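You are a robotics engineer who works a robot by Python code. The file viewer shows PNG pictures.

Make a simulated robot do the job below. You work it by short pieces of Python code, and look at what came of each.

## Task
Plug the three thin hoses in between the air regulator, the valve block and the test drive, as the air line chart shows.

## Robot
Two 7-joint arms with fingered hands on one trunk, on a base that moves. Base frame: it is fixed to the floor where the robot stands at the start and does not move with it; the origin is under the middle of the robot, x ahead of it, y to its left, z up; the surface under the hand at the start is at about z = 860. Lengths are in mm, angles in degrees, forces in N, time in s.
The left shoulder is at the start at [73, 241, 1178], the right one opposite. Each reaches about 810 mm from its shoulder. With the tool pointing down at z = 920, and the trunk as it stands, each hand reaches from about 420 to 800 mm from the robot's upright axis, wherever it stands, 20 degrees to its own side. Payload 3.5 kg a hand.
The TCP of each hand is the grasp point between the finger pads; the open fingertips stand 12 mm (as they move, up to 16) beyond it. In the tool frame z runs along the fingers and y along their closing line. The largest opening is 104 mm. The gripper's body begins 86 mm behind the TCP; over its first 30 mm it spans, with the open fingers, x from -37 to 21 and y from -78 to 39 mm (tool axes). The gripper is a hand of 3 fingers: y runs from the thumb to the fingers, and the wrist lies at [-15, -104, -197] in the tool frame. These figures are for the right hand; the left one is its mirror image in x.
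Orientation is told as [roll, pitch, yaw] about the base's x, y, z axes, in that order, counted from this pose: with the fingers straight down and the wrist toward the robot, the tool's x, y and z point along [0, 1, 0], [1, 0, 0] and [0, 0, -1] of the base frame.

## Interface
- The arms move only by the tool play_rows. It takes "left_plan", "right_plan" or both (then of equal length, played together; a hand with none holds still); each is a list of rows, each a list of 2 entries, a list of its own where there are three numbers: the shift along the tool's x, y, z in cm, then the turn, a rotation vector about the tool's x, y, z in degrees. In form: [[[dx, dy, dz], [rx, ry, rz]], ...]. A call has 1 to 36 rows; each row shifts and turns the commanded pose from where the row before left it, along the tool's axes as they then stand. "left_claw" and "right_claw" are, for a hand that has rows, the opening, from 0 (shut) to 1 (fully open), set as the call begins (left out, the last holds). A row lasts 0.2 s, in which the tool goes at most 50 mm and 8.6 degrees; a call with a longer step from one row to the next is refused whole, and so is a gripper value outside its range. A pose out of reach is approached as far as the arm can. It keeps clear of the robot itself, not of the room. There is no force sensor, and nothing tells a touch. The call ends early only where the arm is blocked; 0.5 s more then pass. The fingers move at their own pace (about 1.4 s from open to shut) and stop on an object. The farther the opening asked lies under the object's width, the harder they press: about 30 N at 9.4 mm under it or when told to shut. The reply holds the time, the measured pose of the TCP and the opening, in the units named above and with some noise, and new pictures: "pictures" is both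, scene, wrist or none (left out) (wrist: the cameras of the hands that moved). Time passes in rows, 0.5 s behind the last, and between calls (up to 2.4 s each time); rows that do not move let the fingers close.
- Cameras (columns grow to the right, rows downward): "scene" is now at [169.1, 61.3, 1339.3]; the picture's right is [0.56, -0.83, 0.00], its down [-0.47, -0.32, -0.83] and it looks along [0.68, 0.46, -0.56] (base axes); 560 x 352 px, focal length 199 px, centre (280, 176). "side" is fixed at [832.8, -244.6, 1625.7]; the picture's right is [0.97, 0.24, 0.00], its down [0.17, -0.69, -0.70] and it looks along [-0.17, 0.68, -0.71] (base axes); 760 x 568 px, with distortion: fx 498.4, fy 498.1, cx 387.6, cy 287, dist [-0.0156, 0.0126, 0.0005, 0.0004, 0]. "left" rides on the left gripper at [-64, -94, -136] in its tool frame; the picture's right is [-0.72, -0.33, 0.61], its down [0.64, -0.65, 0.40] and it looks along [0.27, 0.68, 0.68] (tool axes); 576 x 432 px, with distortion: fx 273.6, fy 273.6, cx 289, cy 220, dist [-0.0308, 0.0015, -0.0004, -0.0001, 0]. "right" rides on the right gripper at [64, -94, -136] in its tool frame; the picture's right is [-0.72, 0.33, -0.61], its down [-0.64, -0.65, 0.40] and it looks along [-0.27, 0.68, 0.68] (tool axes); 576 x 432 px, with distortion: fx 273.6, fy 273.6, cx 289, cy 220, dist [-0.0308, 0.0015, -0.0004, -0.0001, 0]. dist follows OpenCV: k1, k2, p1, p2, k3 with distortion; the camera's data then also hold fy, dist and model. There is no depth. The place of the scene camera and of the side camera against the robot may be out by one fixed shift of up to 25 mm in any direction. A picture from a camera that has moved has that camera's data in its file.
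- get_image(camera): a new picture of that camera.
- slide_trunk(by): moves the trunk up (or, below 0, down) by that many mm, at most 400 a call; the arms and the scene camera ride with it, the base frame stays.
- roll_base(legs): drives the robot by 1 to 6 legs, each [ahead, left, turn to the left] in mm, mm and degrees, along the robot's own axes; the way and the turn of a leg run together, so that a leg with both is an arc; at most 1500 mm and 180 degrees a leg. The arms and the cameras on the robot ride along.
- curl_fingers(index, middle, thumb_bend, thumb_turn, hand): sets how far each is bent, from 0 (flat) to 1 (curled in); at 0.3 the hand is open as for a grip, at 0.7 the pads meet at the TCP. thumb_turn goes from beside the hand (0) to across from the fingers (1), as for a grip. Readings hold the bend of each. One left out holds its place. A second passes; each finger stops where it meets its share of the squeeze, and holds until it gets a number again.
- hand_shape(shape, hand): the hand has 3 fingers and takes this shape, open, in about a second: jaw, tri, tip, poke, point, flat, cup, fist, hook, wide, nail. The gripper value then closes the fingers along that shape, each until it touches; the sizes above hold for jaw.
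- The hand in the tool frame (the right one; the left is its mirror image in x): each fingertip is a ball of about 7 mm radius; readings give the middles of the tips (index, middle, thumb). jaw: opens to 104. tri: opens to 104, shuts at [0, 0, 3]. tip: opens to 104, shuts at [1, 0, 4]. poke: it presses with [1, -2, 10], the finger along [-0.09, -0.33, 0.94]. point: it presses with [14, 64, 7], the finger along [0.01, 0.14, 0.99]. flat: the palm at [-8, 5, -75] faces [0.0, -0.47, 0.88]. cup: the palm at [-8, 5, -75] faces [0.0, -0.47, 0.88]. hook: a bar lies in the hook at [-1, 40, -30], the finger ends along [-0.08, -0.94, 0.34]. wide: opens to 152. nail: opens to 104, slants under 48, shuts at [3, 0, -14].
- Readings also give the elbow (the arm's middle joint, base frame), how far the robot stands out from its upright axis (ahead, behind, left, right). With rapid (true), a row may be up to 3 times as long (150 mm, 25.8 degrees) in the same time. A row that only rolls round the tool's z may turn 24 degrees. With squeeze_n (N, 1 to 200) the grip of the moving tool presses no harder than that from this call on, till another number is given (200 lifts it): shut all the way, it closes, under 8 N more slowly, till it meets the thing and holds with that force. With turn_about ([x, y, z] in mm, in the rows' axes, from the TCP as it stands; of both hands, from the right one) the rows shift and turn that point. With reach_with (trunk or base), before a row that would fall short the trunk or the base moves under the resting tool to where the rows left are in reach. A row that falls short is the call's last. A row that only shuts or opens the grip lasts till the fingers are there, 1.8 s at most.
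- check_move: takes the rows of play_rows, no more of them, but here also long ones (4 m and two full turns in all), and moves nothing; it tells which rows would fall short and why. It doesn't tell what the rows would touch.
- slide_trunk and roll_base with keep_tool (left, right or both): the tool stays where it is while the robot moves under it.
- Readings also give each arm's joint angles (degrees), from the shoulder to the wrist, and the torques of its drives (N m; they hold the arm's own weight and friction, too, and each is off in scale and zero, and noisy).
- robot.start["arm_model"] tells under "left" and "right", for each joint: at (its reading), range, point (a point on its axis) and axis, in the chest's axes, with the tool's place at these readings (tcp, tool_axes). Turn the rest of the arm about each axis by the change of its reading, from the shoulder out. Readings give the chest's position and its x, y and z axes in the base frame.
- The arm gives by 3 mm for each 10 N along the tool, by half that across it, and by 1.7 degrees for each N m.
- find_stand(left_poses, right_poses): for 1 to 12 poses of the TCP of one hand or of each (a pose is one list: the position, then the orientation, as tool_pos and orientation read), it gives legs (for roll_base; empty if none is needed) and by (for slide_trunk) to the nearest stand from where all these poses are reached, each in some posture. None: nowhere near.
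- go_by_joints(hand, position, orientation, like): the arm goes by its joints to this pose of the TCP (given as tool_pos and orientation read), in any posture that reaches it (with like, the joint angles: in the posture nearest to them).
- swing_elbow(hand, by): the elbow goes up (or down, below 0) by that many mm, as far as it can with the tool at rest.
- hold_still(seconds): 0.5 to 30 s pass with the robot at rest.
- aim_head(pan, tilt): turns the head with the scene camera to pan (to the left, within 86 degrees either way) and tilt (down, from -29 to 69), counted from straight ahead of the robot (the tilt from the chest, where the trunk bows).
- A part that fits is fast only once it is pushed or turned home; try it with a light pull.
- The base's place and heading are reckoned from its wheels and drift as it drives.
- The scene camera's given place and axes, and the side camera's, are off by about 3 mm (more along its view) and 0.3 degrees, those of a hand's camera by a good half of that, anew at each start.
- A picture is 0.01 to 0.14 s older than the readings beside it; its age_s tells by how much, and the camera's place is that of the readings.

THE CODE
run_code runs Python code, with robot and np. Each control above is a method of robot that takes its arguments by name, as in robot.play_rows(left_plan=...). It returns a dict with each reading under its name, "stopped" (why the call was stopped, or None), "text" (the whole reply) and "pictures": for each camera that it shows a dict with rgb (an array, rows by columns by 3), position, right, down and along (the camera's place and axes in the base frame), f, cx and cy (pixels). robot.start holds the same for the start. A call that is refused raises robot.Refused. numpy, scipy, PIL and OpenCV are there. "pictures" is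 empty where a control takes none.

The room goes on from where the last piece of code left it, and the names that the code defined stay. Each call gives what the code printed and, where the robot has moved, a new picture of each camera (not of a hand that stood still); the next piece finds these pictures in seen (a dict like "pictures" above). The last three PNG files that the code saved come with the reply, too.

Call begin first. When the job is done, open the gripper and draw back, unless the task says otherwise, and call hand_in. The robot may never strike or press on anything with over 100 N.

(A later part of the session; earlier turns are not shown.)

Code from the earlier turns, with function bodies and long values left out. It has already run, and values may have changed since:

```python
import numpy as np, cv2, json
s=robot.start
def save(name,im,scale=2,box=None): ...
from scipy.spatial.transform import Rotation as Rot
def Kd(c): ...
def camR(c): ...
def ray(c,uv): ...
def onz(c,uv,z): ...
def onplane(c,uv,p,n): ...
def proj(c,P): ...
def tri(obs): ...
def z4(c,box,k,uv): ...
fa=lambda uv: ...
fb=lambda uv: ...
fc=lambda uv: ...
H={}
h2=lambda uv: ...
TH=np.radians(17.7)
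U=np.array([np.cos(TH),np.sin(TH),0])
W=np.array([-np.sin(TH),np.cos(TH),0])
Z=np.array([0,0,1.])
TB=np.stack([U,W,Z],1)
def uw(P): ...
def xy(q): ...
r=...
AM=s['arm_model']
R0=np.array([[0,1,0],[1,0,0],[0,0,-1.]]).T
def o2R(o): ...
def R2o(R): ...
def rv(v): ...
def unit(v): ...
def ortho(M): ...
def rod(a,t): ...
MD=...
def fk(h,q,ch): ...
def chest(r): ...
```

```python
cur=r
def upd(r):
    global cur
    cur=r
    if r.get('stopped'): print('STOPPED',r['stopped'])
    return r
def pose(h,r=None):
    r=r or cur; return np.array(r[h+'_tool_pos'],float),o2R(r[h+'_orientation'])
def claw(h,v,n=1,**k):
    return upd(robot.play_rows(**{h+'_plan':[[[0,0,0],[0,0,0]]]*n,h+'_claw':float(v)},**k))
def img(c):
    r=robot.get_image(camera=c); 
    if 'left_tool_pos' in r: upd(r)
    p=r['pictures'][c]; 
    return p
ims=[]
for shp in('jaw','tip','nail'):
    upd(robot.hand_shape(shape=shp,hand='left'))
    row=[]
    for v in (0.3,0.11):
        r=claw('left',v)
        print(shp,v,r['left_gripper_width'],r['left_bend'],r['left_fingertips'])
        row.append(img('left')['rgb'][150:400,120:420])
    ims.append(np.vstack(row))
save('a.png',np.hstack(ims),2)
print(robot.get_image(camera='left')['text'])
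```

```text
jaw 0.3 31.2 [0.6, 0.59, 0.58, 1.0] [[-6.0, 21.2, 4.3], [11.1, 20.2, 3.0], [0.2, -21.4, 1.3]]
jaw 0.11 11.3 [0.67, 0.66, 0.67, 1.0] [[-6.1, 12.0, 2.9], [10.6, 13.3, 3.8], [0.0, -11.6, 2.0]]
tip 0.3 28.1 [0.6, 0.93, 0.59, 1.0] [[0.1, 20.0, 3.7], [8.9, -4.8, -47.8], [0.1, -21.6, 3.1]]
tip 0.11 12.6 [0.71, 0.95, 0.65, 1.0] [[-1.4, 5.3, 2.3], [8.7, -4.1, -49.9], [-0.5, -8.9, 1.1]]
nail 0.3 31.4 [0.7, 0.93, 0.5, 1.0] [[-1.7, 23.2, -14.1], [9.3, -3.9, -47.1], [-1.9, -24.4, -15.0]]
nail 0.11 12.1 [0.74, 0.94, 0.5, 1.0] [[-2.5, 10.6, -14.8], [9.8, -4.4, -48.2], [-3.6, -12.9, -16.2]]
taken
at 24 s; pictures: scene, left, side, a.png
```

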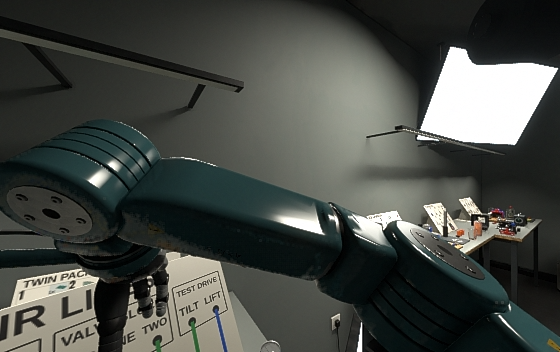

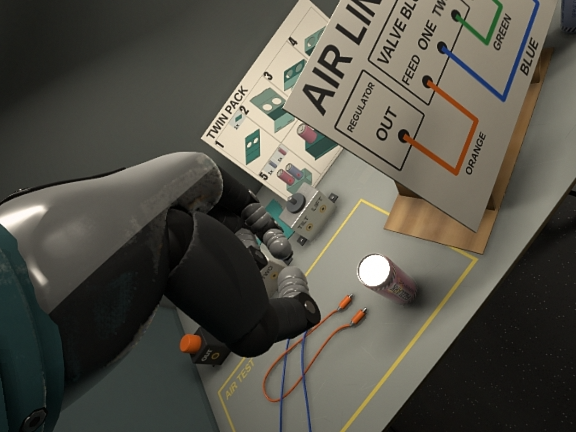

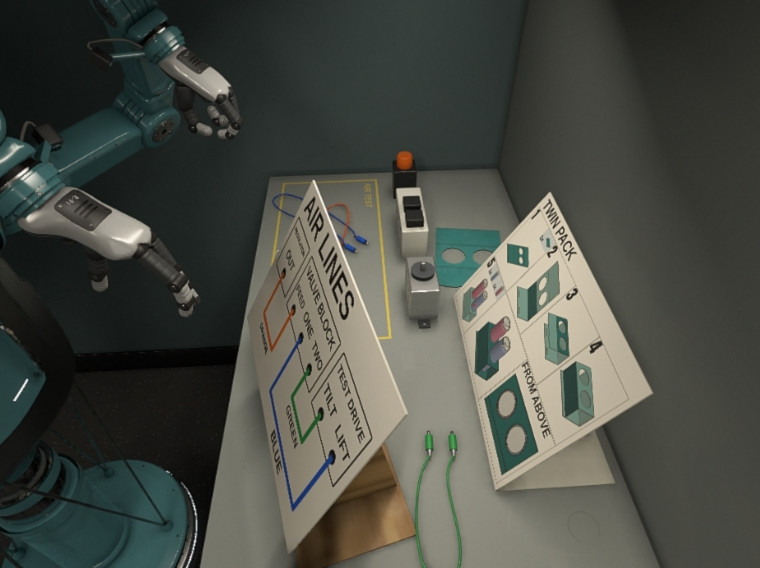

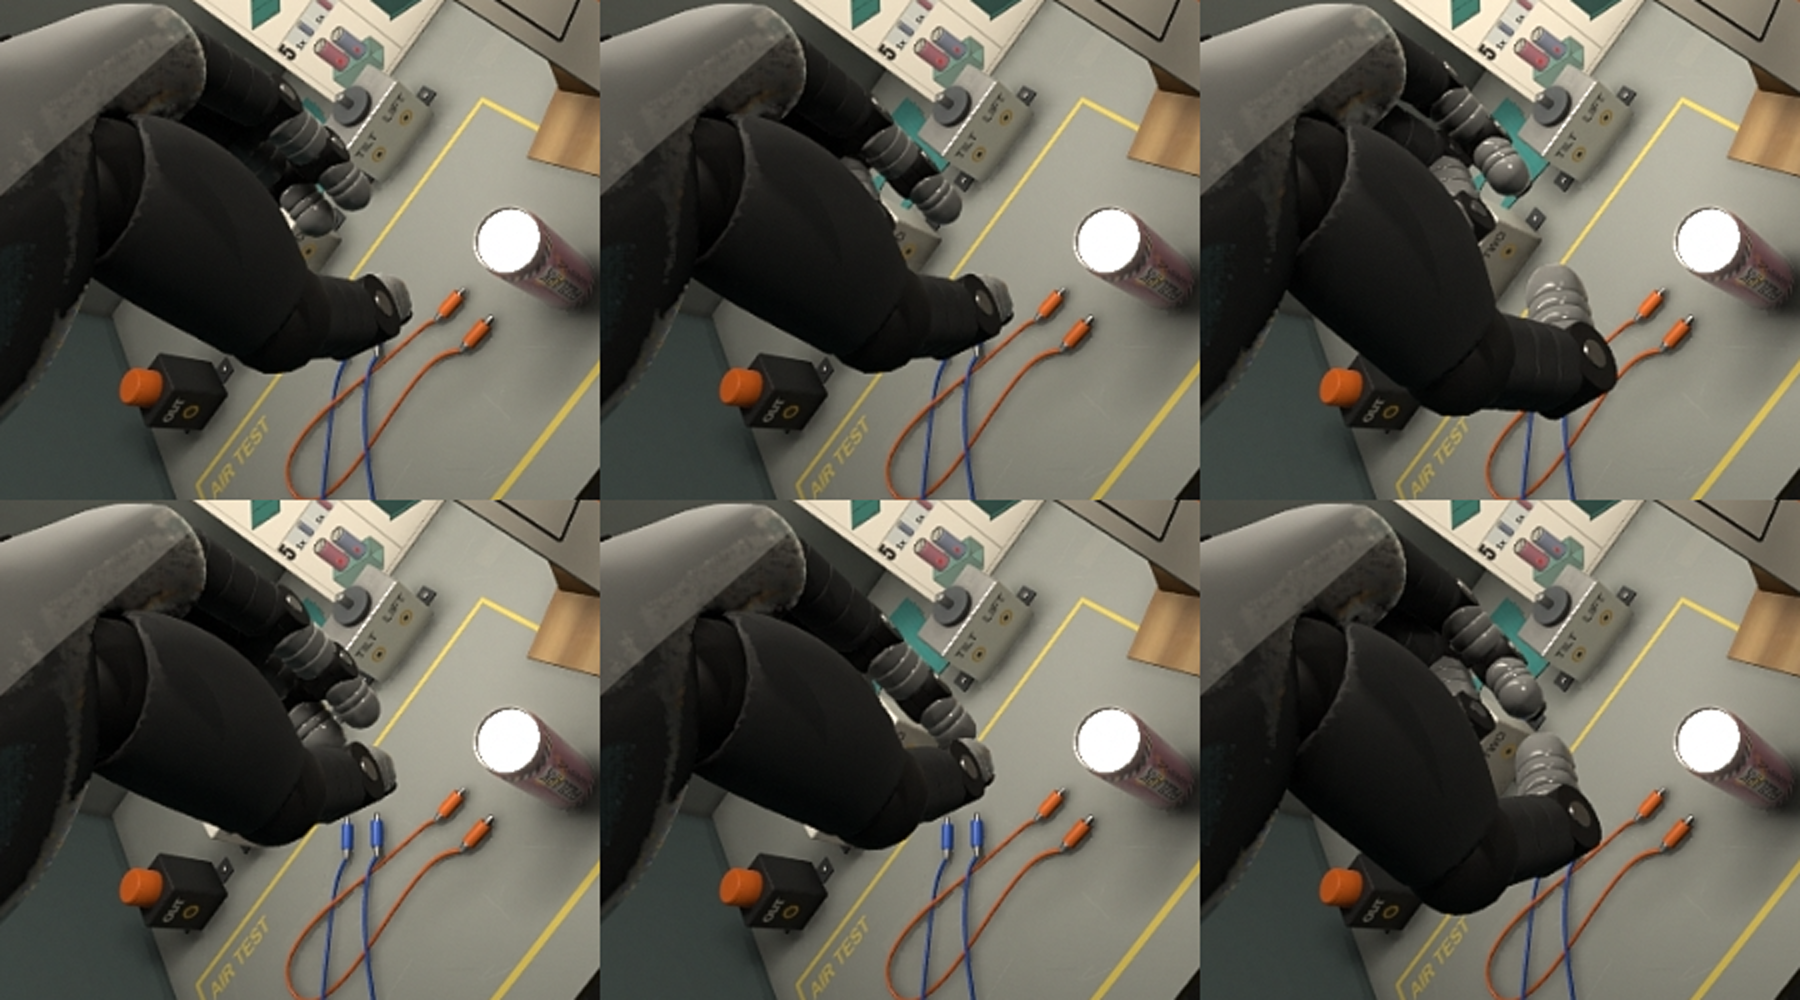

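```python
def ik(h,p,R,ch,q0,it=60,qref=None):
    q=np.array(q0,float);m=MD[h]
    for k in range(it):
        P,Rr,pts,axs=fk(h,q,ch)
        e=np.r_[(p-P)/300.,Rot.from_matrix(R@Rr.T).as_rotvec()]
        if np.linalg.norm(e)<2e-4 : break
        J=np.vstack([np.cross(axs,P-pts).T/300.,axs.T])
        free=np.ones(7,bool)
        for _ in range(3):
            Jf=J*free
            dq=Jf.T@np.linalg.solve(Jf@Jf.T+1e-3*np.eye(6),e)
            qn=q+np.degrees(dq)
            bad=((qn<m['rg'][:,0])&(q<=m['rg'][:,0]+1e-6))|((qn>m['rg'][:,1])&(q>=m['rg'][:,1]-1e-6))
            if not (bad&free).any(): break
            free&=~bad
        n=np.abs(dq).max()
        if n>0.4: dq*=0.4/n
        q=np.clip(q+np.degrees(dq),m['rg'][:,0],m['rg'][:,1])
    P,Rr,pts,axs=fk(h,q,ch)
    return q,np.linalg.norm(P-p)+3*np.degrees(Rot.from_matrix(R@Rr.T).magnitude())
def quad(a,b,c,d,n=24):
    t=np.linspace(0,1,n)[:,None,None];s_=np.linspace(0,1,n)[None,:,None]
    a,b,c,d=map(np.array,(a,b,c,d))
    return ((1-t)*((1-s_)*a+s_*b)+t*((1-s_)*d+s_*c)).reshape(-1,3)
def boxp(lo,hi,st=12):
    g=np.meshgrid(*[np.linspace(l,h_,max(2,int((h_-l)/st)+1)) for l,h_ in zip(lo,hi)]);return np.stack([x.ravel() for x in g],1)
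from scipy.spatial import cKDTree
OBS=dict(chart=np.vstack([quad((654,165,1207),(755,-242,1208),(611,-277,946),(508,125,946),40),quad((498,127,866),(600,-270,866),(780,-235,866),(670,170,866))]),
 poster=quad((912,231,860),(910,-180,860),(1063,-180,1115),(1063,244,1115),30),
 can=boxp((537,225,860),(589,277,976)),can2=boxp((566,-351,860),(618,-299,976)))
KD={k:cKDTree(v) for k,v in OBS.items()}
WALL=728
FR=dict(R=TB.copy(),t=np.zeros(3))   # table frame -> base (odometry) frame
def uw(P): return (np.array(P)-FR['t'])@FR['R']
def xy(q): return np.array(q,float)@FR['R'].T+FR['t']
def body(h,q,ch):
    P,R,pts,axs=fk(h,q,ch);sx=1 if h=='right' else -1
    L=[];
    def seg(a,b,r0,r1,nm,n=7):
        for t in np.linspace(0,1,n): L.append((a+(b-a)*t,r0+(r1-r0)*t,nm))
    seg(pts[1],pts[3],62,62,'upper');seg(pts[3],pts[5],62,55,'fore')
    seg(pts[5],P+R@np.array([0,-25,-90.]),55,42,'hand',5)
    seg(pts[6],P+R@np.array([64*sx,-94,-136.]),35,35,'cam',3)
    seg(P+R@np.array([0,0,-70.]),P+R@np.array([0,0,-10.]),45,20,'fing',3)
    return L
def clear(h,q,ch,frame=uw):
    L=body(h,q,ch);C=frame(np.array([l[0] for l in L]));rr=np.array([l[1] for l in L]);out={}
    for k,t in KD.items():
        d=t.query(C)[0]-rr;i=d.argmin();out[k]=(round(d[i]),L[i][2])
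    d=WALL-C[:,1]-rr;i=d.argmin();out['wall']=(round(d[i]),L[i][2])
    m=np.array([l[2]!='fing' for l in L])&(C[:,0]+rr>458);d=np.where(m,C[:,2]-860-rr,999);i=d.argmin();out['table']=(round(d[i]),L[i][2])
    return out
def rows_for(p0,Ra,p1,Rb,step=30,ang=6,nmin=1):
    rvv=Rot.from_matrix(Ra.T@Rb).as_rotvec()
    n=int(max(nmin,np.ceil(np.linalg.norm(p1-p0)/step),np.ceil(np.degrees(np.linalg.norm(rvv))/ang)))
    rows=[];R=Ra.copy()
    for i in range(n):
        rows.append([(R.T@(p1-p0)/n/10).tolist(),np.degrees(rvv/n).tolist()]);R=R@Rot.from_rotvec(rvv/n).as_matrix()
    return rows
def sim(h,p,R,n=10,r=None):
    r=r or cur
    p0,Ra=pose(h,r);q=np.array(r[h+'_joint angles']);ch=chest(r);rvv=Rot.from_matrix(Ra.T@R).as_rotvec();worst={};em=0
    for t in np.linspace(0,1,n+1)[1:]:
        q,e=ik(h,p0+(p-p0)*t,Ra@Rot.from_rotvec(rvv*t).as_matrix(),ch,q);em=max(em,e)
        for k,v in clear(h,q,ch).items():
            if k not in worst or v[0]<worst[k][0]: worst[k]=v
    return q,round(em,1),worst
def st(h):
    p,R=pose(h);print(h,'uwz',uw(p),'o',R2o(R),'q',np.array(cur[h+'_joint angles']),'w',cur[h+'_gripper_width'],'elb',uw(cur[h+'_elbow']));print('   ',clear(h,cur[h+'_joint angles'],chest(cur)))
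def mv(h,p,R=None,step=30,ang=6,nmin=1,**k):
    p0,Ra=pose(h);R=Ra if R is None else R;p=np.array(p,float)
    rows=rows_for(p0,Ra,p,R,step,ang,nmin)
    for i in range(0,len(rows),36):
        r=upd(robot.play_rows(**{h+'_plan':rows[i:i+36]},**k))
        if r['stopped']: break
    p1,R1=pose(h);print(h,'err',p1-p,np.degrees(Rot.from_matrix(R1@R.T).as_rotvec()))
    return r
upd(robot.hand_shape(shape='jaw',hand='left'))
p,R=pose('right')
tgt=np.array([380,0,1200.])
print(sim('right',tgt,R))
print(robot.check_move(right_plan=rows_for(p,R,tgt,R))['text'])
st('left');st('right')
```

```text
(array([122.8,  11. , -67.1, 111.6, -94.7, 113.5, -83.1]), np.float64(0.0), {'chart': (208, 'fing'), 'poster': (561, 'fing'), 'can': (381, 'fing'), 'can2': (336, 'fing'), 'wall': (676, 'cam'), 'table': (408, 'hand')})
every row is in reach
right fingertips at the last pose, as now bent (base frame): [[439.0, 7.0, 1196.0], [440.0, -10.0, 1195.0], [322.0, 1.0, 1197.0]]
left uwz [ 496.2  277.7 1227.3] o [0.1 0.  0. ] q [  89.5   74.6  -22.1  111.4   87.5 -115.2   29.4] w 95.8 elb [ 318.3  449.5 1189.6]
    {'chart': (170, 'fing'), 'poster': (533, 'fing'), 'can': (245, 'fing'), 'can2': (617, 'fing'), 'wall': (214, 'upper'), 'table': (416, 'hand')}
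right uwz [ 466.9  -68.5 1224.6] o [-0.2  0.   0. ] q [ 125.2   -3.   -72.8   79.1 -103.9  105.1 -101.3] w 103.4 elb [ 263.6 -290.8 1323.4]
    {'chart': (199, 'fing'), 'poster': (552, 'fing'), 'can': (377, 'fing'), 'can2': (340, 'fing'), 'wall': (671, 'cam'), 'table': (413, 'hand')}
at 25 s; pictures: scene, left, side
```

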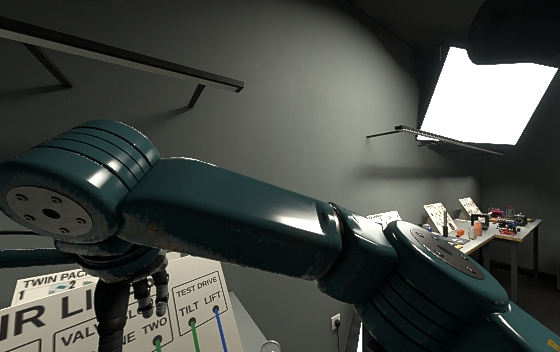

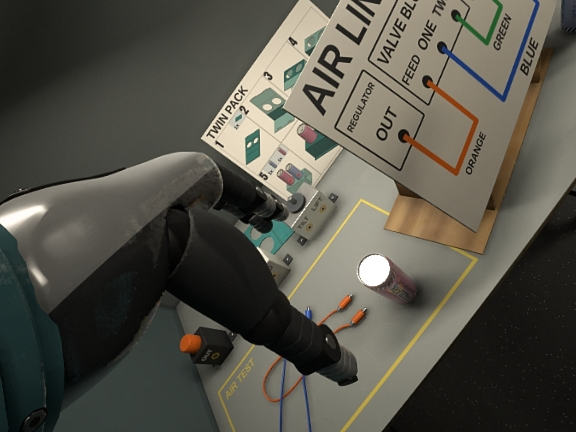

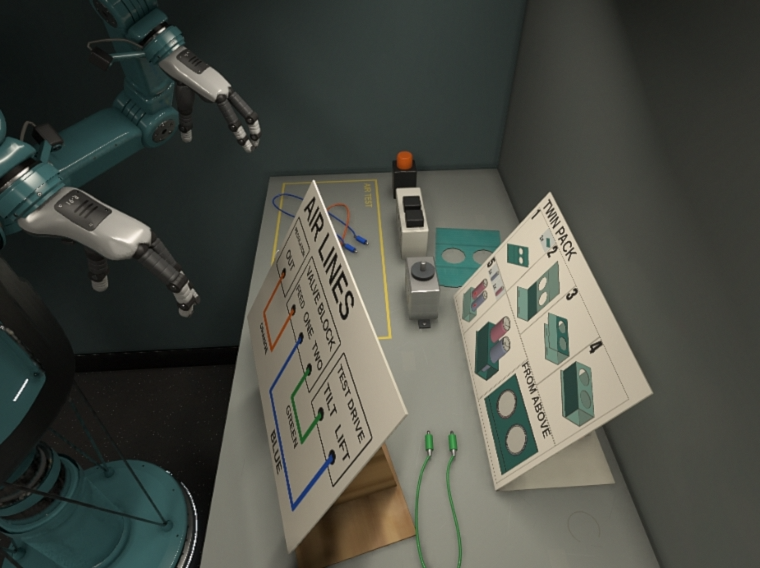

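```python
def Rz(a): return rv([0,0,a])
def chest_at(u,w,hd,dz=0):
    Rb=Rz(hd); return np.array([u,w,0])+Rb@np.array([53.5,0,1181.6+dz]),Rb@rv([0,8.52,0])
def toolR(xdir_deg,roll=0,pitch=0):
    # table frame: tool x along heading xdir_deg, z down; roll about tool x, pitch about tool y
    x=Rz(xdir_deg)@np.array([1,0,0.]);z=np.array([0,0,-1.]);y=np.cross(z,x)
    return np.stack([x,y,z],1)@rv([0,pitch,0])@rv([roll,0,0])
def ik_all(h,p,R,ch,nsw=24):
    # analytic wrist point, numeric rest
    m=MD[h];sx=1 if h=='right' else -1
    wr=p+R@np.array([-15.1*sx,-104.4,-197.2])
    sh=ch[0]+ch[1]@m['pt'][1]
    d=np.linalg.norm(wr-sh)
    if d>581: return []
    out=[]
    L1=np.hypot(301.6,28.7);L2=np.hypot(278.4,28.7)
    g=np.arccos(np.clip((L1**2+L2**2-d*d)/(2*L1*L2),-1,1))
    q4=np.pi-g+np.arctan2(28.7,301.6)+np.arctan2(28.7,278.4)
    if np.degrees(q4)>144: return []
    P0,Rt0,pts,axs=fk(h,[0,0,0,np.degrees(q4),0,0,0],(np.zeros(3),np.eye(3)))
    def frame(a,b):
        a=unit(a);b=unit(b-a*(a@b));return np.stack([a,b,np.cross(a,b)],1)
    F0=frame(pts[5]-pts[1],pts[3]-pts[1])
    a=unit(wr-sh);dn=unit(np.array([0,0,-1.])+a*a[2]);sd_=np.cross(a,dn)*(1 if h=='left' else -1)
    Pz,Rtz,pz,az=fk(h,np.zeros(7),(np.zeros(3),np.eye(3)))
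    s2=np.sign(az[1][0]);s3=np.sign(az[2][2]);s5=np.sign(az[4][2]);s7=np.sign(az[6][2])
    for sw in np.arange(nsw)*360/nsw-180:
        e=dn*np.cos(np.radians(sw))+sd_*np.sin(np.radians(sw))
        Rs=ch[1].T@frame(a,e)@F0.T
        e1=Rot.from_matrix(Rs).as_euler('YXZ',degrees=True)
        for E in (e1,np.array([e1[0]+180,180-e1[1],e1[2]+180])):
            qa=np.array([-E[0],E[1]*s2,E[2]*s3]);qa=(qa+180)%360-180
            if ((qa<m['rg'][:3,0])|(qa>m['rg'][:3,1])).any(): continue
            Rw=(ch[1]@Rs@rv([0,-np.degrees(q4),0])).T@R@Rtz.T
            e2=Rot.from_matrix(Rw).as_euler('ZYZ',degrees=True)
            for G in(e2,np.array([e2[0]+180,-e2[1],e2[2]+180])):
                qb=np.array([G[0]*s5,-G[1],G[2]*s7]);qb=(qb+180)%360-180
                if ((qb<m['rg'][4:,0])|(qb>m['rg'][4:,1])).any(): continue
                out.append((sw,np.r_[qa,np.degrees(q4),qb]))
    return out
ident=lambda P:P
def show(h,nm,p,R,ch,maxn=30):
    so=ik_all(h,np.array(p,float),R,ch,12);print('--',h,nm,p,len(so))
    for sw,q in so[:maxn]:
        c=clear(h,q,ch,ident);k=min(c,key=lambda k:c[k][0]);P=fk(h,q,ch)[0]
        print('   sw',sw,q.round(0),k,c[k],'e',round(np.linalg.norm(P-p),1))
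import warnings;warnings.filterwarnings('ignore')
ch=chest_at(230,170,0)
show('left','A LIFT',(795,215,900),toolR(0),ch)
show('left','B LIFT roll',(795,215,900),toolR(180,-35),ch)
show('left','B OUT',(795,634,900),toolR(180),ch)
show('left','A OUT roll',(795,634,900),toolR(0,-35),ch)
show('left','B blue',(715,430,868),toolR(180-35),ch)
show('left','A blue',(715,430,868),toolR(-35),ch)
show('left','B orange',(620,310,868),toolR(90),ch)
```

```text
-- left A LIFT (795, 215, 900) 11
   sw -30.0 [  60.  -23.   20.   64.    8. -110.  -83.] can (-7, 'upper') e 0.2
   sw 0.0 [  58.   -8.   -7.   64.   38. -104.  -67.] can (33, 'upper') e 0.1
   sw 0.0 [  58.   -8.   -7.   64. -142.  104.  113.] can (33, 'upper') e 0.2
   sw 30.0 [ 63.   7. -32.  64.  64. -91. -57.] can (88, 'fore') e 0.1
   sw 30.0 [  63.    7.  -32.   64. -116.   91.  123.] can (88, 'fore') e 0.2
   sw 60.0 [ 75.  17. -61.  64.  89. -75. -53.] table (88, 'hand') e 0.2
   sw 60.0 [ 75.  17. -61.  64. -91.  75. 127.] table (88, 'hand') e 0.2
   sw 90.0 [ 90.  21. -92.  64. 115. -59. -56.] table (88, 'hand') e 0.2
   sw 90.0 [ 90.  21. -92.  64. -65.  59. 124.] table (88, 'hand') e 0.2
   sw 120.0 [ 106.   16. -123.   64.  149.  -46.  -70.] table (88, 'hand') e 0.3
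   sw 120.0 [ 106.   16. -123.   64.  -31.   46.  110.] table (88, 'hand') e 0.2
-- left B LIFT roll (795, 215, 900) 0
-- left B OUT (795, 634, 900) 17
   sw -120.0 [ 108.  -16.  123.   74. -145.  -40.   62.] wall (49, 'fing') e 0.1
   sw -120.0 [ 108.  -16.  123.   74.   35.   40. -118.] wall (49, 'fing') e 0.1
   sw -90.0 [  90.  -22.   92.   74. -110.  -55.   47.] wall (49, 'fing') e 0.1
   sw -90.0 [  90.  -22.   92.   74.   70.   55. -133.] wall (49, 'fing') e 0.1
   sw -60.0 [ 72. -18.  62.  74. -86. -73.  44.] can (46, 'upper') e 0.1
   sw -60.0 [  72.  -18.   62.   74.   94.   73. -136.] can (46, 'upper') e 0.2
   sw -30.0 [ 59.  -6.  34.  74. -63. -91.  49.] wall (49, 'fing') e 0.1
   sw -30.0 [  59.   -6.   34.   74.  117.   91. -131.] wall (49, 'fing') e 0.2
   sw 0.0 [  53.   10.   10.   74.  -37. -105.   61.] wall (49, 'fing') e 0.1
   sw 0.0 [  53.   10.   10.   74.  143.  105. -119.] wall (49, 'fing') e 0.2
   sw 30.0 [  54.   27.  -15.   74.   -8. -112.   79.] wall (49, 'fing') e 0.2
   sw 60.0 [  64.   42.  -46.   74.   23. -110.   99.] wall (49, 'fing') e 0.2
   sw 60.0 [  64.   42.  -46.   74. -157.  110.  -81.] wall (49, 'fing') e 0.2
   sw 90.0 [ 87.  49. -87.  74.  51. -99. 115.] wall (46, 'upper') e 0.2
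   sw 90.0 [  87.   49.  -87.   74. -129.   99.  -65.] wall (46, 'upper') e 0.2
   sw 120.0 [ 111.   44. -129.   74.   74.  -82.  123.] wall (49, 'fing') e 0.2
   sw 120.0 [ 111.   44. -129.   74. -106.   82.  -57.] wall (49, 'fing') e 0.2
-- left A OUT roll (795, 634, 900) 0
-- left B blue (715, 430, 868) 6
   sw 0.0 [  26.   -3.   -9.  115.  -35. -110.   46.] table (-22, 'upper') e 0.1
   sw 0.0 [  26.   -3.   -9.  115.  145.  110. -134.] table (-22, 'upper') e 0.2
   sw 90.0 [  84.   45.  -94.  115.   44. -103.  125.] table (56, 'hand') e 0.2
   sw 90.0 [  84.   45.  -94.  115. -136.  103.  -55.] table (56, 'hand') e 0.2
   sw 120.0 [ 113.   35. -131.  115.   60.  -83.  141.] table (56, 'hand') e 0.2
   sw 120.0 [ 113.   35. -131.  115. -120.   83.  -39.] table (56, 'hand') e 0.2
-- left A blue (715, 430, 868) 7
   sw -120.0 [104. -18. 124.  71.  78.  99.   7.] table (56, 'hand') e 0.3
   sw 60.0 [  63.   38.  -48.   71.   95. -104.  -98.] table (56, 'hand') e 0.1
   sw 60.0 [ 63.  38. -48.  71. -85. 104.  82.] table (56, 'hand') e 0.1
   sw 90.0 [  83.   45.  -86.   71.  119.  -87. -103.] table (56, 'hand') e 0.1
   sw 90.0 [ 83.  45. -86.  71. -61.  87.  77.] table (56, 'hand') e 0.1
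   sw 120.0 [ 105.   40. -126.   71.  145.  -74. -115.] table (56, 'hand') e 0.2
   sw 120.0 [ 105.   40. -126.   71.  -35.   74.   65.] table (56, 'hand') e 0.2
-- left B orange (620, 310, 868) 8
   sw 0.0 [   7.    0.  -22.  140.  -13. -103.   15.] can (-8, 'hand') e 0.2
   sw 30.0 [  21.   24.  -38.  140.    2. -106.   44.] can (-8, 'hand') e 0.2
   sw 60.0 [  46.   41.  -65.  140.   17. -101.   74.] can (-8, 'hand') e 0.2
   sw 60.0 [  46.   41.  -65.  140. -163.  101. -106.] can (-8, 'hand') e 0.3
   sw 90.0 [  83.   44. -103.  140.   28.  -89.  101.] can (-8, 'hand') e 0.2
   sw 90.0 [  83.   44. -103.  140. -152.   89.  -79.] can (-8, 'hand') e 0.3
   sw 120.0 [ 113.   31. -135.  140.   32.  -75.  126.] can (-8, 'hand') e 0.2
   sw 120.0 [ 113.   31. -135.  140. -148.   75.  -54.] can (-8, 'hand') e 0.3
at 25 s; pictures: none, as the robot has not moved
```

```python
def jpath(h,qs,ch=None,n=6,verbose=True):
    ch=ch or chest(cur);q=np.array(cur[h+'_joint angles'],float)
    for qn in qs:
        worst={}
        for t in np.linspace(0,1,n+1)[1:]:
            qq=q+(np.array(qn)-q)*t
            for k,v in clear(h,qq,ch).items():
                if k not in worst or v[0]<worst[k][0]: worst[k]=v
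        q=np.array(qn,float);P,R,pts,_=fk(h,q,ch)
        if verbose: print(q.round(0),'tcp',uw(P).round(0),'wr',uw(pts[5]).round(0),'el',uw(pts[3]).round(0),{k:v for k,v in worst.items() if v[0]<200})
def gj(h,q):
    P,R,_,_=fk(h,q,chest(cur))
    r=upd(robot.go_by_joints(hand=h,position=P.tolist(),orientation=R2o(R).tolist(),like=[float(x) for x in q]))
    print(h,'dq',(np.array(r[h+'_joint angles'])-q).round(0));return r
qs=[[95,25,-65,100,-100,95,-90],[55,40,-45,100,-95,80,-70],[15,35,-25,90,-90,55,-40],[-10,22,-10,55,-80,30,-10],[-5,16,0,28,-70,15,0]]
jpath('right',qs)
```

```text
[  95.   25.  -65.  100. -100.   95.  -90.] tcp [ 453. -172. 1079.] wr [ 400. -240. 1286.] el [ 236. -437. 1173.] {'chart': (156, 'fing'), 'can2': (167, 'fing')}
[ 55.  40. -45. 100. -95.  80. -70.] tcp [ 435. -236.  938.] wr [ 381. -389. 1092.] el [ 124. -480. 1025.] {'chart': (122, 'fing'), 'can2': (79, 'fing'), 'table': (87, 'hand')}
[ 15.  35. -25.  90. -90.  55. -40.] tcp [ 409. -283.  765.] wr [ 272. -427.  867.] el [  -1. -424.  929.] {'chart': (134, 'fing'), 'can2': (79, 'cam'), 'table': (18, 'cam')}
[-10.  22. -10.  55. -80.  30. -10.] tcp [ 141. -389.  472.] wr [  26. -411.  662.] el [ -96. -336.  903.] {}
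[ -5.  16.   0.  28. -70.  15.   0.] tcp [  -8. -443.  407.] wr [ -46. -400.  623.] el [ -67. -319.  890.] {}
at 25 s; pictures: none, as the robot has not moved
```

```python
qs=[[95,28,-65,108,-100,95,-90],[55,50,-50,115,-95,80,-70],[10,50,-28,110,-90,60,-40],[-20,35,-10,90,-85,45,-20],[-20,20,-5,55,-80,30,-10],[-8,14,0,30,-70,15,0]]
jpath('right',qs)
```

```text
[  95.   28.  -65.  108. -100.   95.  -90.] tcp [ 426. -172. 1079.] wr [ 369. -236. 1285.] el [ 226. -449. 1174.] {'chart': (176, 'fing'), 'can2': (183, 'fing')}
[ 55.  50. -50. 115. -95.  80. -70.] tcp [ 365. -237.  932.] wr [ 327. -374. 1104.] el [  88. -509. 1047.] {'chart': (162, 'fing'), 'can2': (124, 'fing')}
[ 10.  50. -28. 110. -90.  60. -40.] tcp [ 319. -256.  803.] wr [ 229. -418.  928.] el [ -42. -473.  975.] {'can2': (143, 'cam')}
[-20.  35. -10.  90. -85.  45. -20.] tcp [ 204. -329.  621.] wr [  69. -428.  770.] el [-145. -384.  946.] {}
[-20.  20.  -5.  55. -80.  30. -10.] tcp [  32. -366.  454.] wr [ -58. -388.  658.] el [-139. -314.  915.] {}
[ -8.  14.   0.  30. -70.  15.   0.] tcp [ -23. -409.  402.] wr [ -60. -375.  620.] el [ -79. -304.  890.] {}
at 25 s; pictures: none, as the robot has not moved
```

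```python
qs[-1]=[-12,13,0,40,-75,20,-5]
for q in qs:
    try:
        r=gj('right',np.array(q,float))
    except robot.Refused as e:
        print('refused',e);break
    if r['stopped'] or np.abs(np.array(r['right_joint angles'])-q).max()>25: break
st('right');print(cur['text'])
```

```text
right dq [ 1.  1. -1.  0.  1. -1.  0.]
right dq [-0.  0.  0. -0.  0. -0. -0.]
right dq [ 1.  1. -2. -0.  1. -1. -0.]
right dq [ 0.  0. -1. -0.  1. -0. -0.]
right dq [ 0. -1.  2. -1. -0.  1. -2.]
right dq [-0. -0.  0.  1. -2. -0.  2.]
right uwz [  20.7 -382.   414.4] o [-24.5  24.5  77.6] q [-12.2  12.9   0.2  40.6 -76.6  19.8  -3.5] w 103.6 elb [ -95.9 -293.9  893.9]
    {'chart': (571, 'upper'), 'poster': (908, 'upper'), 'can': (686, 'upper'), 'can2': (544, 'upper'), 'wall': (917, 'upper'), 'table': (999, 'upper')}
clock: 37.6
left_tool_pos: [388.2, 415.3, 1227.4]
left_orientation: [0.1, 0.0, 0.0]
left_gripper_width: 97.3
left_shape: jaw
left_bend: [0.31, 0.3, 0.34, 0.97]
left_fingertips: [[-6.1, 57.8, 3.2], [10.8, 59.6, 3.7], [-0.9, -59.1, 1.4]]
left_joint angles: [89.4, 74.7, -22.2, 111.4, 87.6, -115.0, 29.4]
left_joint torques: [5.78, 1.0, 3.56, -0.8, -0.24, 0.57, 0.06]
left_elbow: [167.9, 529.8, 1193.1]
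right_tool_pos: [135.9, -357.6, 414.4]
right_orientation: [-24.5, 24.5, 77.6]
right_gripper_width: 103.6
right_shape: jaw
right_bend: [0.3, 0.3, 0.3, 0.97]
right_fingertips: [[6.1, 57.6, 3.3], [-11.3, 58.8, 4.0], [0.0, -59.5, 2.2]]
right_joint angles: [-12.2, 12.9, 0.2, 40.6, -76.6, 19.8, -3.5]
right_joint torques: [-1.94, 2.69, 0.22, 2.28, -0.08, 0.24, -0.04]
right_elbow: [-2.0, -309.1, 893.9]
trunk travel left (down, up): [-275.0, 479.0]
robot x, y, heading: [0.2, 2.0, 0.1]
stands out: [464.0, 240.0, 599.0, 422.0]
chest position: [53.7, 0.1, 1182.1]
chest axes: [[0.989, 0.0, -0.1477], [0.0, 1.0, 0.0], [0.1477, 0.0, 0.989]]
head pan, tilt: [-14.9, -0.1]
at 38 s; pictures: scene, right, side
```

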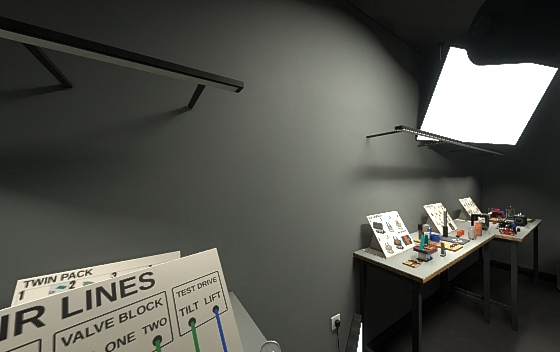

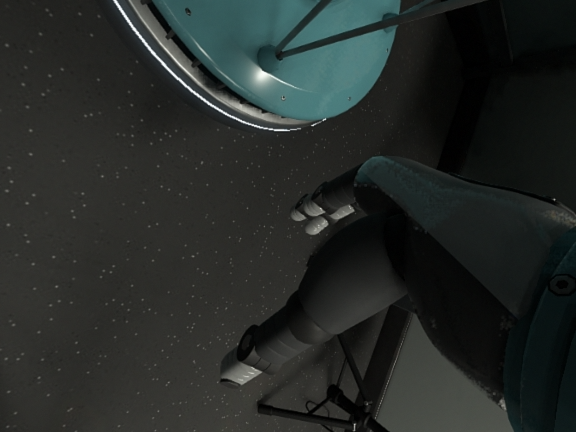

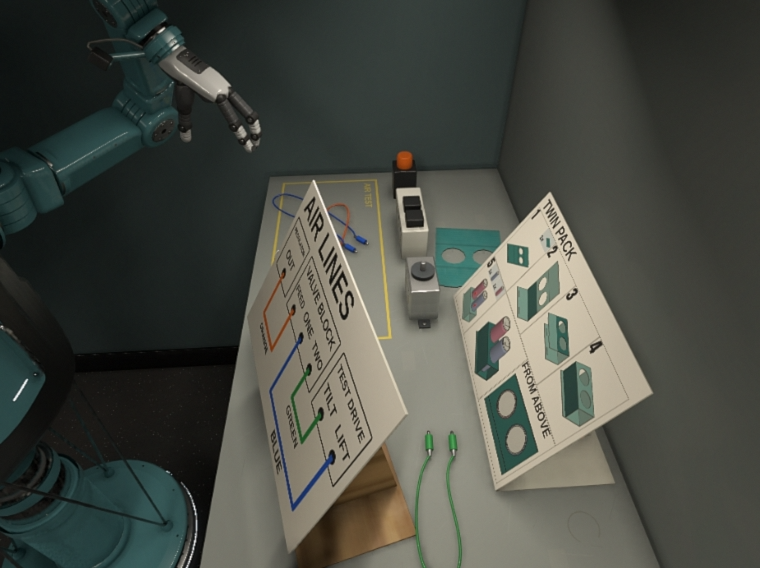

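```python
r=upd(robot.slide_trunk(by=80));print(r['chest position'],r['chest axes'],r['left_tool_pos'],r['stands out'],r['trunk travel left (down, up)'])
st('left')
so=ik_all('left',np.array([500,260,1130.]),o2R([0,-15,0]),chest(cur),12)
for sw,q in so: print(sw,q.round(0),fk('left',q,chest(cur))[2][3].round(0))
```

```text
[31.5, 0.3, 1261.1] [[0.9962, 0.0, -0.0876], [0.0, 1.0, 0.0], [0.0876, 0.0, 0.9962]] [387.5, 414.2, 1306.7] [464.0, 240.0, 594.0, 422.0] [-355.0, 399.0]
left uwz [ 495.1  276.8 1306.7] o [ 0.  -0.1  0. ] q [  85.8   71.2  -23.1  108.5   83.4 -115.    27.7] w 97.3 elb [ 313.4  445.9 1267.9]
    {'chart': (203, 'fing'), 'poster': (572, 'fing'), 'can': (322, 'fing'), 'can2': (653, 'fing'), 'wall': (217, 'upper'), 'table': (494, 'hand')}
-30.0 [  47.  -22.   21.  129.  -17. -110.  -32.] [ 260.  140. 1065.]
-30.0 [ 47. -22.  21. 129. 163. 110. 148.] [ 260.  140. 1065.]
0.0 [  41.    4.    5.  129.    6. -113.   -2.] [ 250.  264. 1032.]
30.0 [  42.   30.  -10.  129.   26. -105.   27.] [ 232.  387. 1065.]
30.0 [  42.   30.  -10.  129. -154.  105. -153.] [ 232.  387. 1065.]
60.0 [ 55.  54. -34. 129.  41. -90.  50.] [ 211.  476. 1155.]
60.0 [  55.   54.  -34.  129. -139.   90. -130.] [ 211.  476. 1155.]
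90.0 [103.  67. -92. 129.  48. -70.  70.] [ 193.  508. 1279.]
90.0 [ 103.   67.  -92.  129. -132.   70. -110.] [ 193.  508. 1279.]
120.0 [-30. 127.  32. 129.  48. -49.  92.] [ 183.  473. 1403.]
120.0 [ -30.  127.   32.  129. -132.   49.  -88.] [ 183.  473. 1403.]
at 41 s; pictures: scene, right, left, side
```

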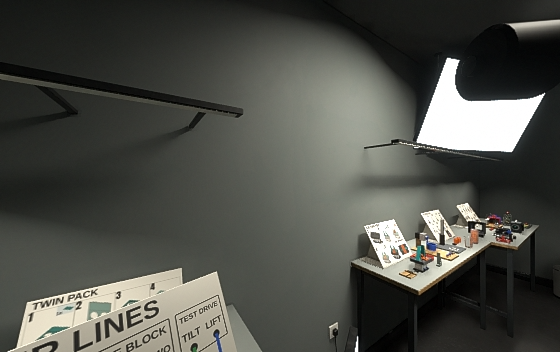

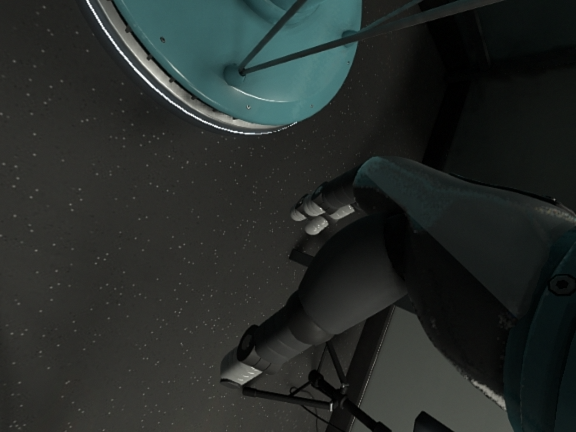

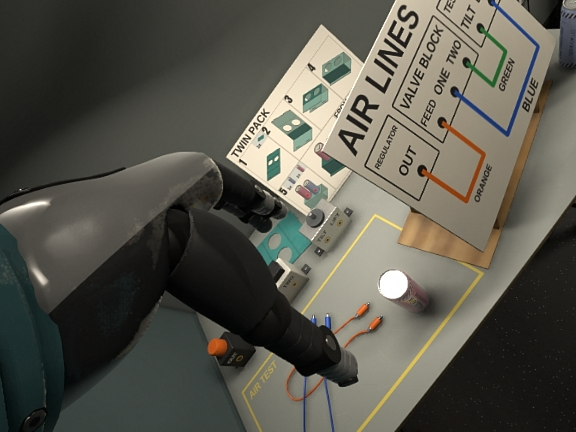

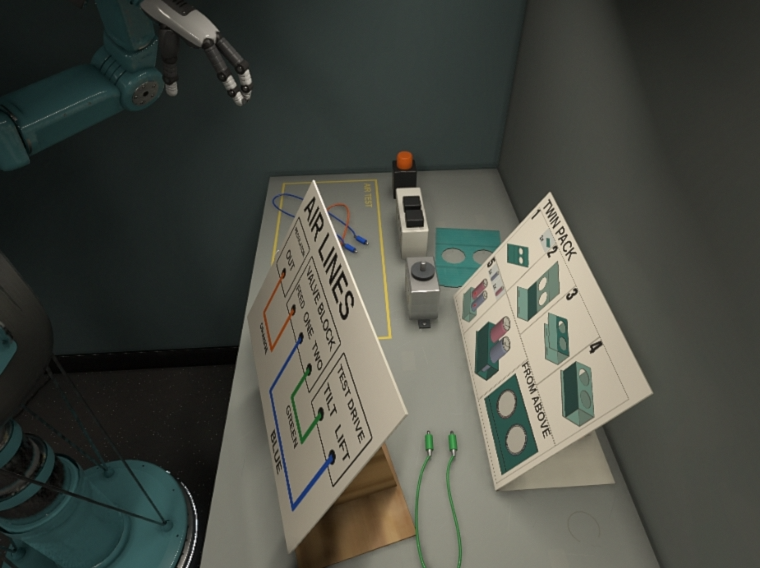

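```python
sd2=seen['side']
for uv in[(52,310),(52,345),(165,523)]:
    print(onplane(sd2,uv,(0,0,0),(0,1,0)))
r=upd(robot.roll_base(legs=[[0,0,17.6]]));print(r['robot x, y, heading']);st('left')
qs=[[48,36,-18,122,32,-98,34]]
jpath('left',qs)
```

```text
[ 426.1    0.  1255.5]
[ 387.8    0.  1187.3]
[318.8   0.  597.4]
[-2.1, 3.2, 18.1]
left uwz [ 383.9  418.1 1307.3] o [-0.2 -0.2 18. ] q [  85.9   71.2  -23.   108.5   83.5 -114.9   27.7] w 97.3 elb [ 157.6  523.8 1270. ]
    {'chart': (361, 'fing'), 'poster': (690, 'fing'), 'can': (379, 'fing'), 'can2': (737, 'upper'), 'wall': (142, 'upper'), 'table': (999, 'upper')}
[ 48.  36. -18. 122.  32. -98.  34.] tcp [ 529.  258. 1135.] wr [ 378.  278. 1299.] el [ 239.  412. 1096.] {'chart': (114, 'fing'), 'can': (149, 'fing'), 'wall': (155, 'upper')}
at 45 s; pictures: scene, right, left, side
```

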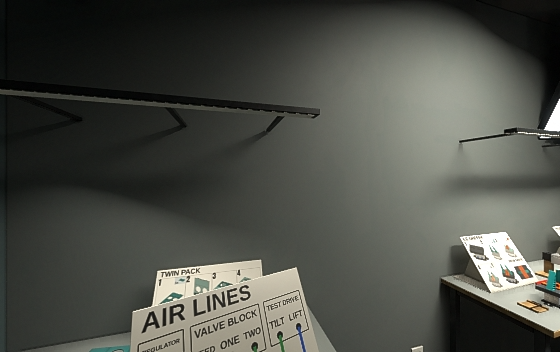

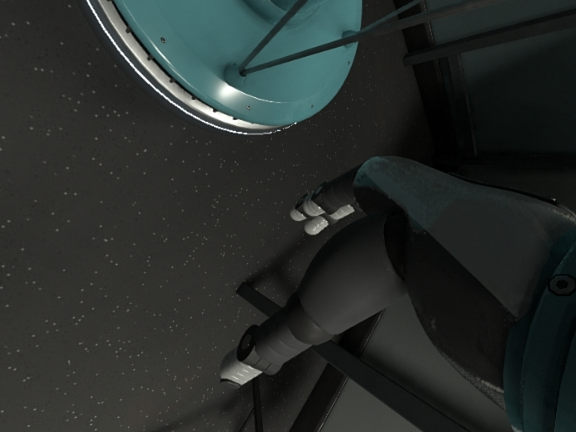

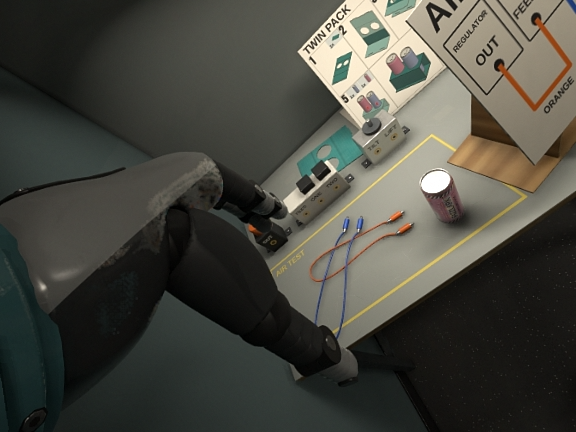

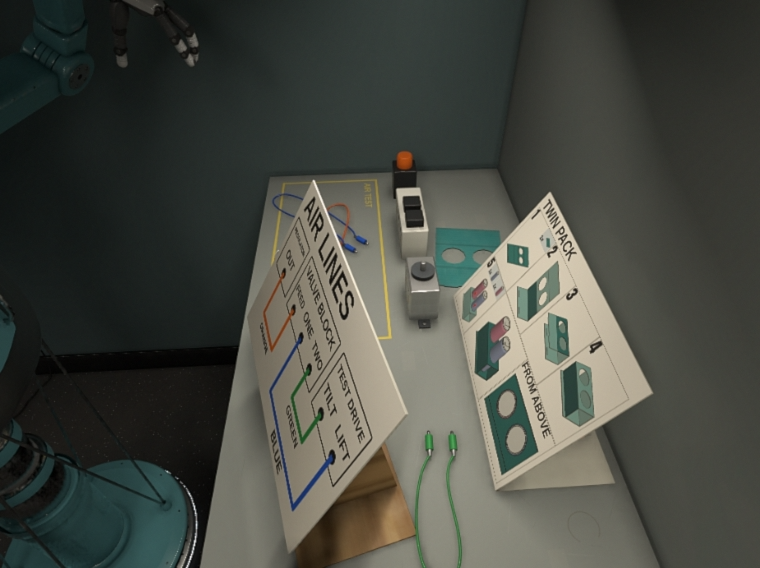

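```python
gj('left',np.array([54,36,-18,122,32,-102,34.]));st('left');print(cur['stands out'])
r=upd(robot.roll_base(legs=[[0,180,0]]));print(r['robot x, y, heading']);st('left')
r=upd(robot.roll_base(legs=[[170,0,0]]));print(r['robot x, y, heading']);st('left')
r=upd(robot.aim_head(pan=15,tilt=55))
```

```text
left dq [ 13.  16. -21.  -0.  11.  12.  16.]
left uwz [ 529.5  265.4 1175.6] o [ -1.1 -17.2  20.4] q [ 66.7  52.5 -39.2 121.9  43.2 -89.9  50.3] w 97.4 elb [ 234.   471.6 1186.6]
    {'chart': (129, 'fing'), 'poster': (477, 'fing'), 'can': (189, 'fing'), 'can2': (569, 'cam'), 'wall': (196, 'upper'), 'table': (352, 'hand')}
[601.0, 240.0, 545.0, 423.0]
[-53.8, 168.2, 18.0]
left uwz [ 530.4  439.  1175.8] o [ -1.2 -16.9  20.1] q [ 66.8  52.4 -39.1 121.8  43.4 -89.9  50.2] w 97.4 elb [ 236.1  645.2 1187.6]
    {'chart': (268, 'fing'), 'poster': (517, 'fing'), 'can': (245, 'fing'), 'can2': (721, 'cam'), 'wall': (20, 'upper'), 'table': (352, 'hand')}
[106.4, 216.9, 18.1]
left uwz [ 698.9  440.5 1176.3] o [ -1.2 -16.9  20. ] q [ 66.8  52.4 -39.1 121.8  43.4 -89.9  50.2] w 97.4 elb [ 401.5  649.7 1186.4]
    {'chart': (201, 'cam'), 'poster': (385, 'fing'), 'can': (266, 'fing'), 'can2': (703, 'cam'), 'wall': (20, 'upper'), 'table': (263, 'upper')}
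at 54 s; pictures: scene, right, left, side
```

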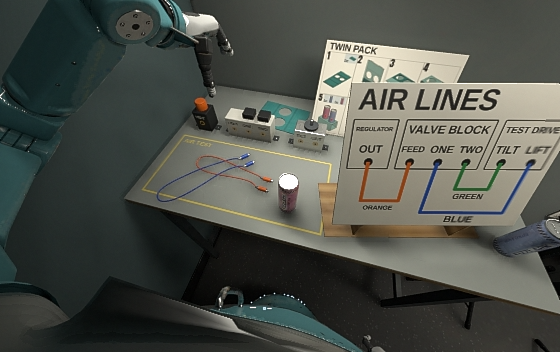

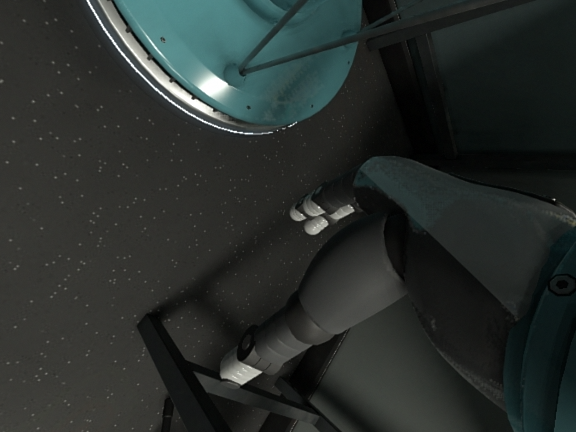

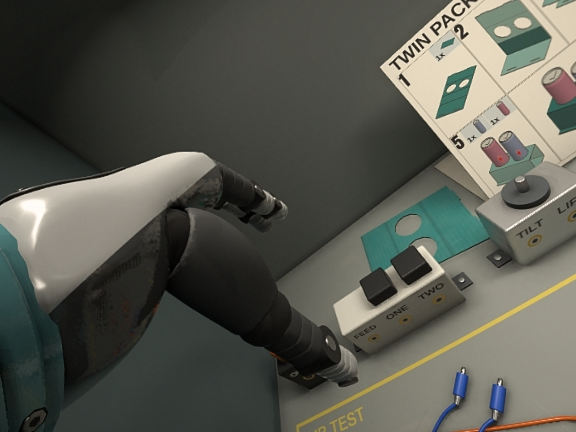

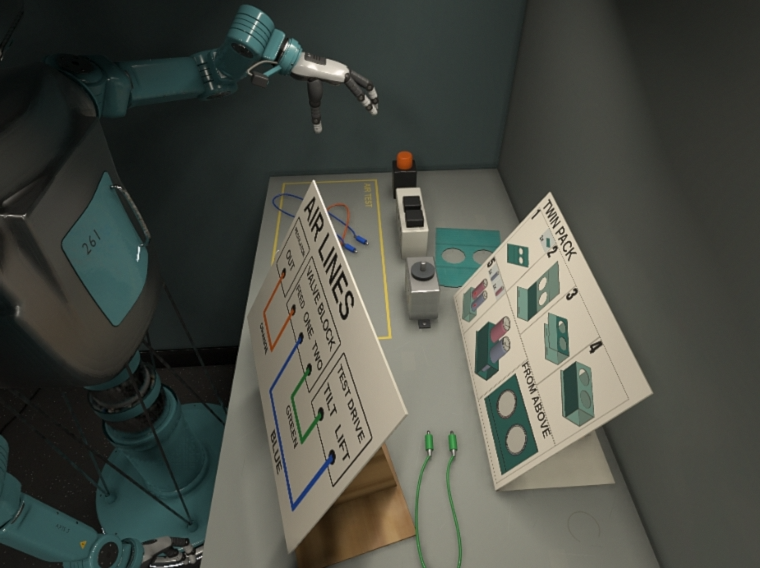

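```python
print(cur['left_joint torques'])
b=np.array(cur['robot x, y, heading']);B=np.array([b[0],b[1],0]);Rb=Rz(b[2])
sd2=seen['side']
for uv in[(148,235),(157,290),(135,360),(110,385),(160,310),(222,420),(150,325)]:
    P=onplane(sd2,uv,B,Rb[:,1]);print(uv,(P-B)@Rb)
c=seen['scene'];save('a.png',c,3,(80,40,480,300))
print('table left edge',[uw(onz(c,uv,860)) for uv in[(125,196),(185,121)]], uw(onz(seen['left'],(277,355),860)),uw(onz(seen['left'],(281,430),860)))
r=upd(robot.roll_base(legs=[[0,-60,0]]));print(r['robot x, y, heading']);st('left');print(cur['left_joint torques'])
```

```text
[10.38, 2.06, 5.14, 0.66, -0.54, 0.5, 0.04]
(148, 235) [ 202.    -0.  1105.1]
(157, 290) [175.5  -0.  977.6]
(135, 360) [ 64.8  -0.  775.7]
(110, 385) [-19.2  -0.  691.8]
(160, 310) [163.8  -0.  924.1]
(222, 420) [184.5  -0.  514.2]
(150, 325) [131.5  -0.  883.1]
table left edge [array([466.7, 726.7, 860. ]), array([819.7, 731.9, 860. ])] [914.  740.2 860. ] [774.8 743.7 860. ]
[126.4, 161.7, 18.0]
left uwz [ 699.4  381.2 1176.8] o [ -1.2 -17.2  20.1] q [ 66.8  52.4 -39.1 121.8  43.4 -89.9  50.2] w 97.4 elb [ 403.3  587.7 1188.9]
    {'chart': (151, 'cam'), 'poster': (360, 'fing'), 'can': (237, 'fing'), 'can2': (649, 'cam'), 'wall': (79, 'upper'), 'table': (264, 'upper')}
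[10.26, 1.86, 5.16, 0.5, -0.58, 0.4, 0.05]
at 57 s; pictures: scene, right, left, side, a.png
```

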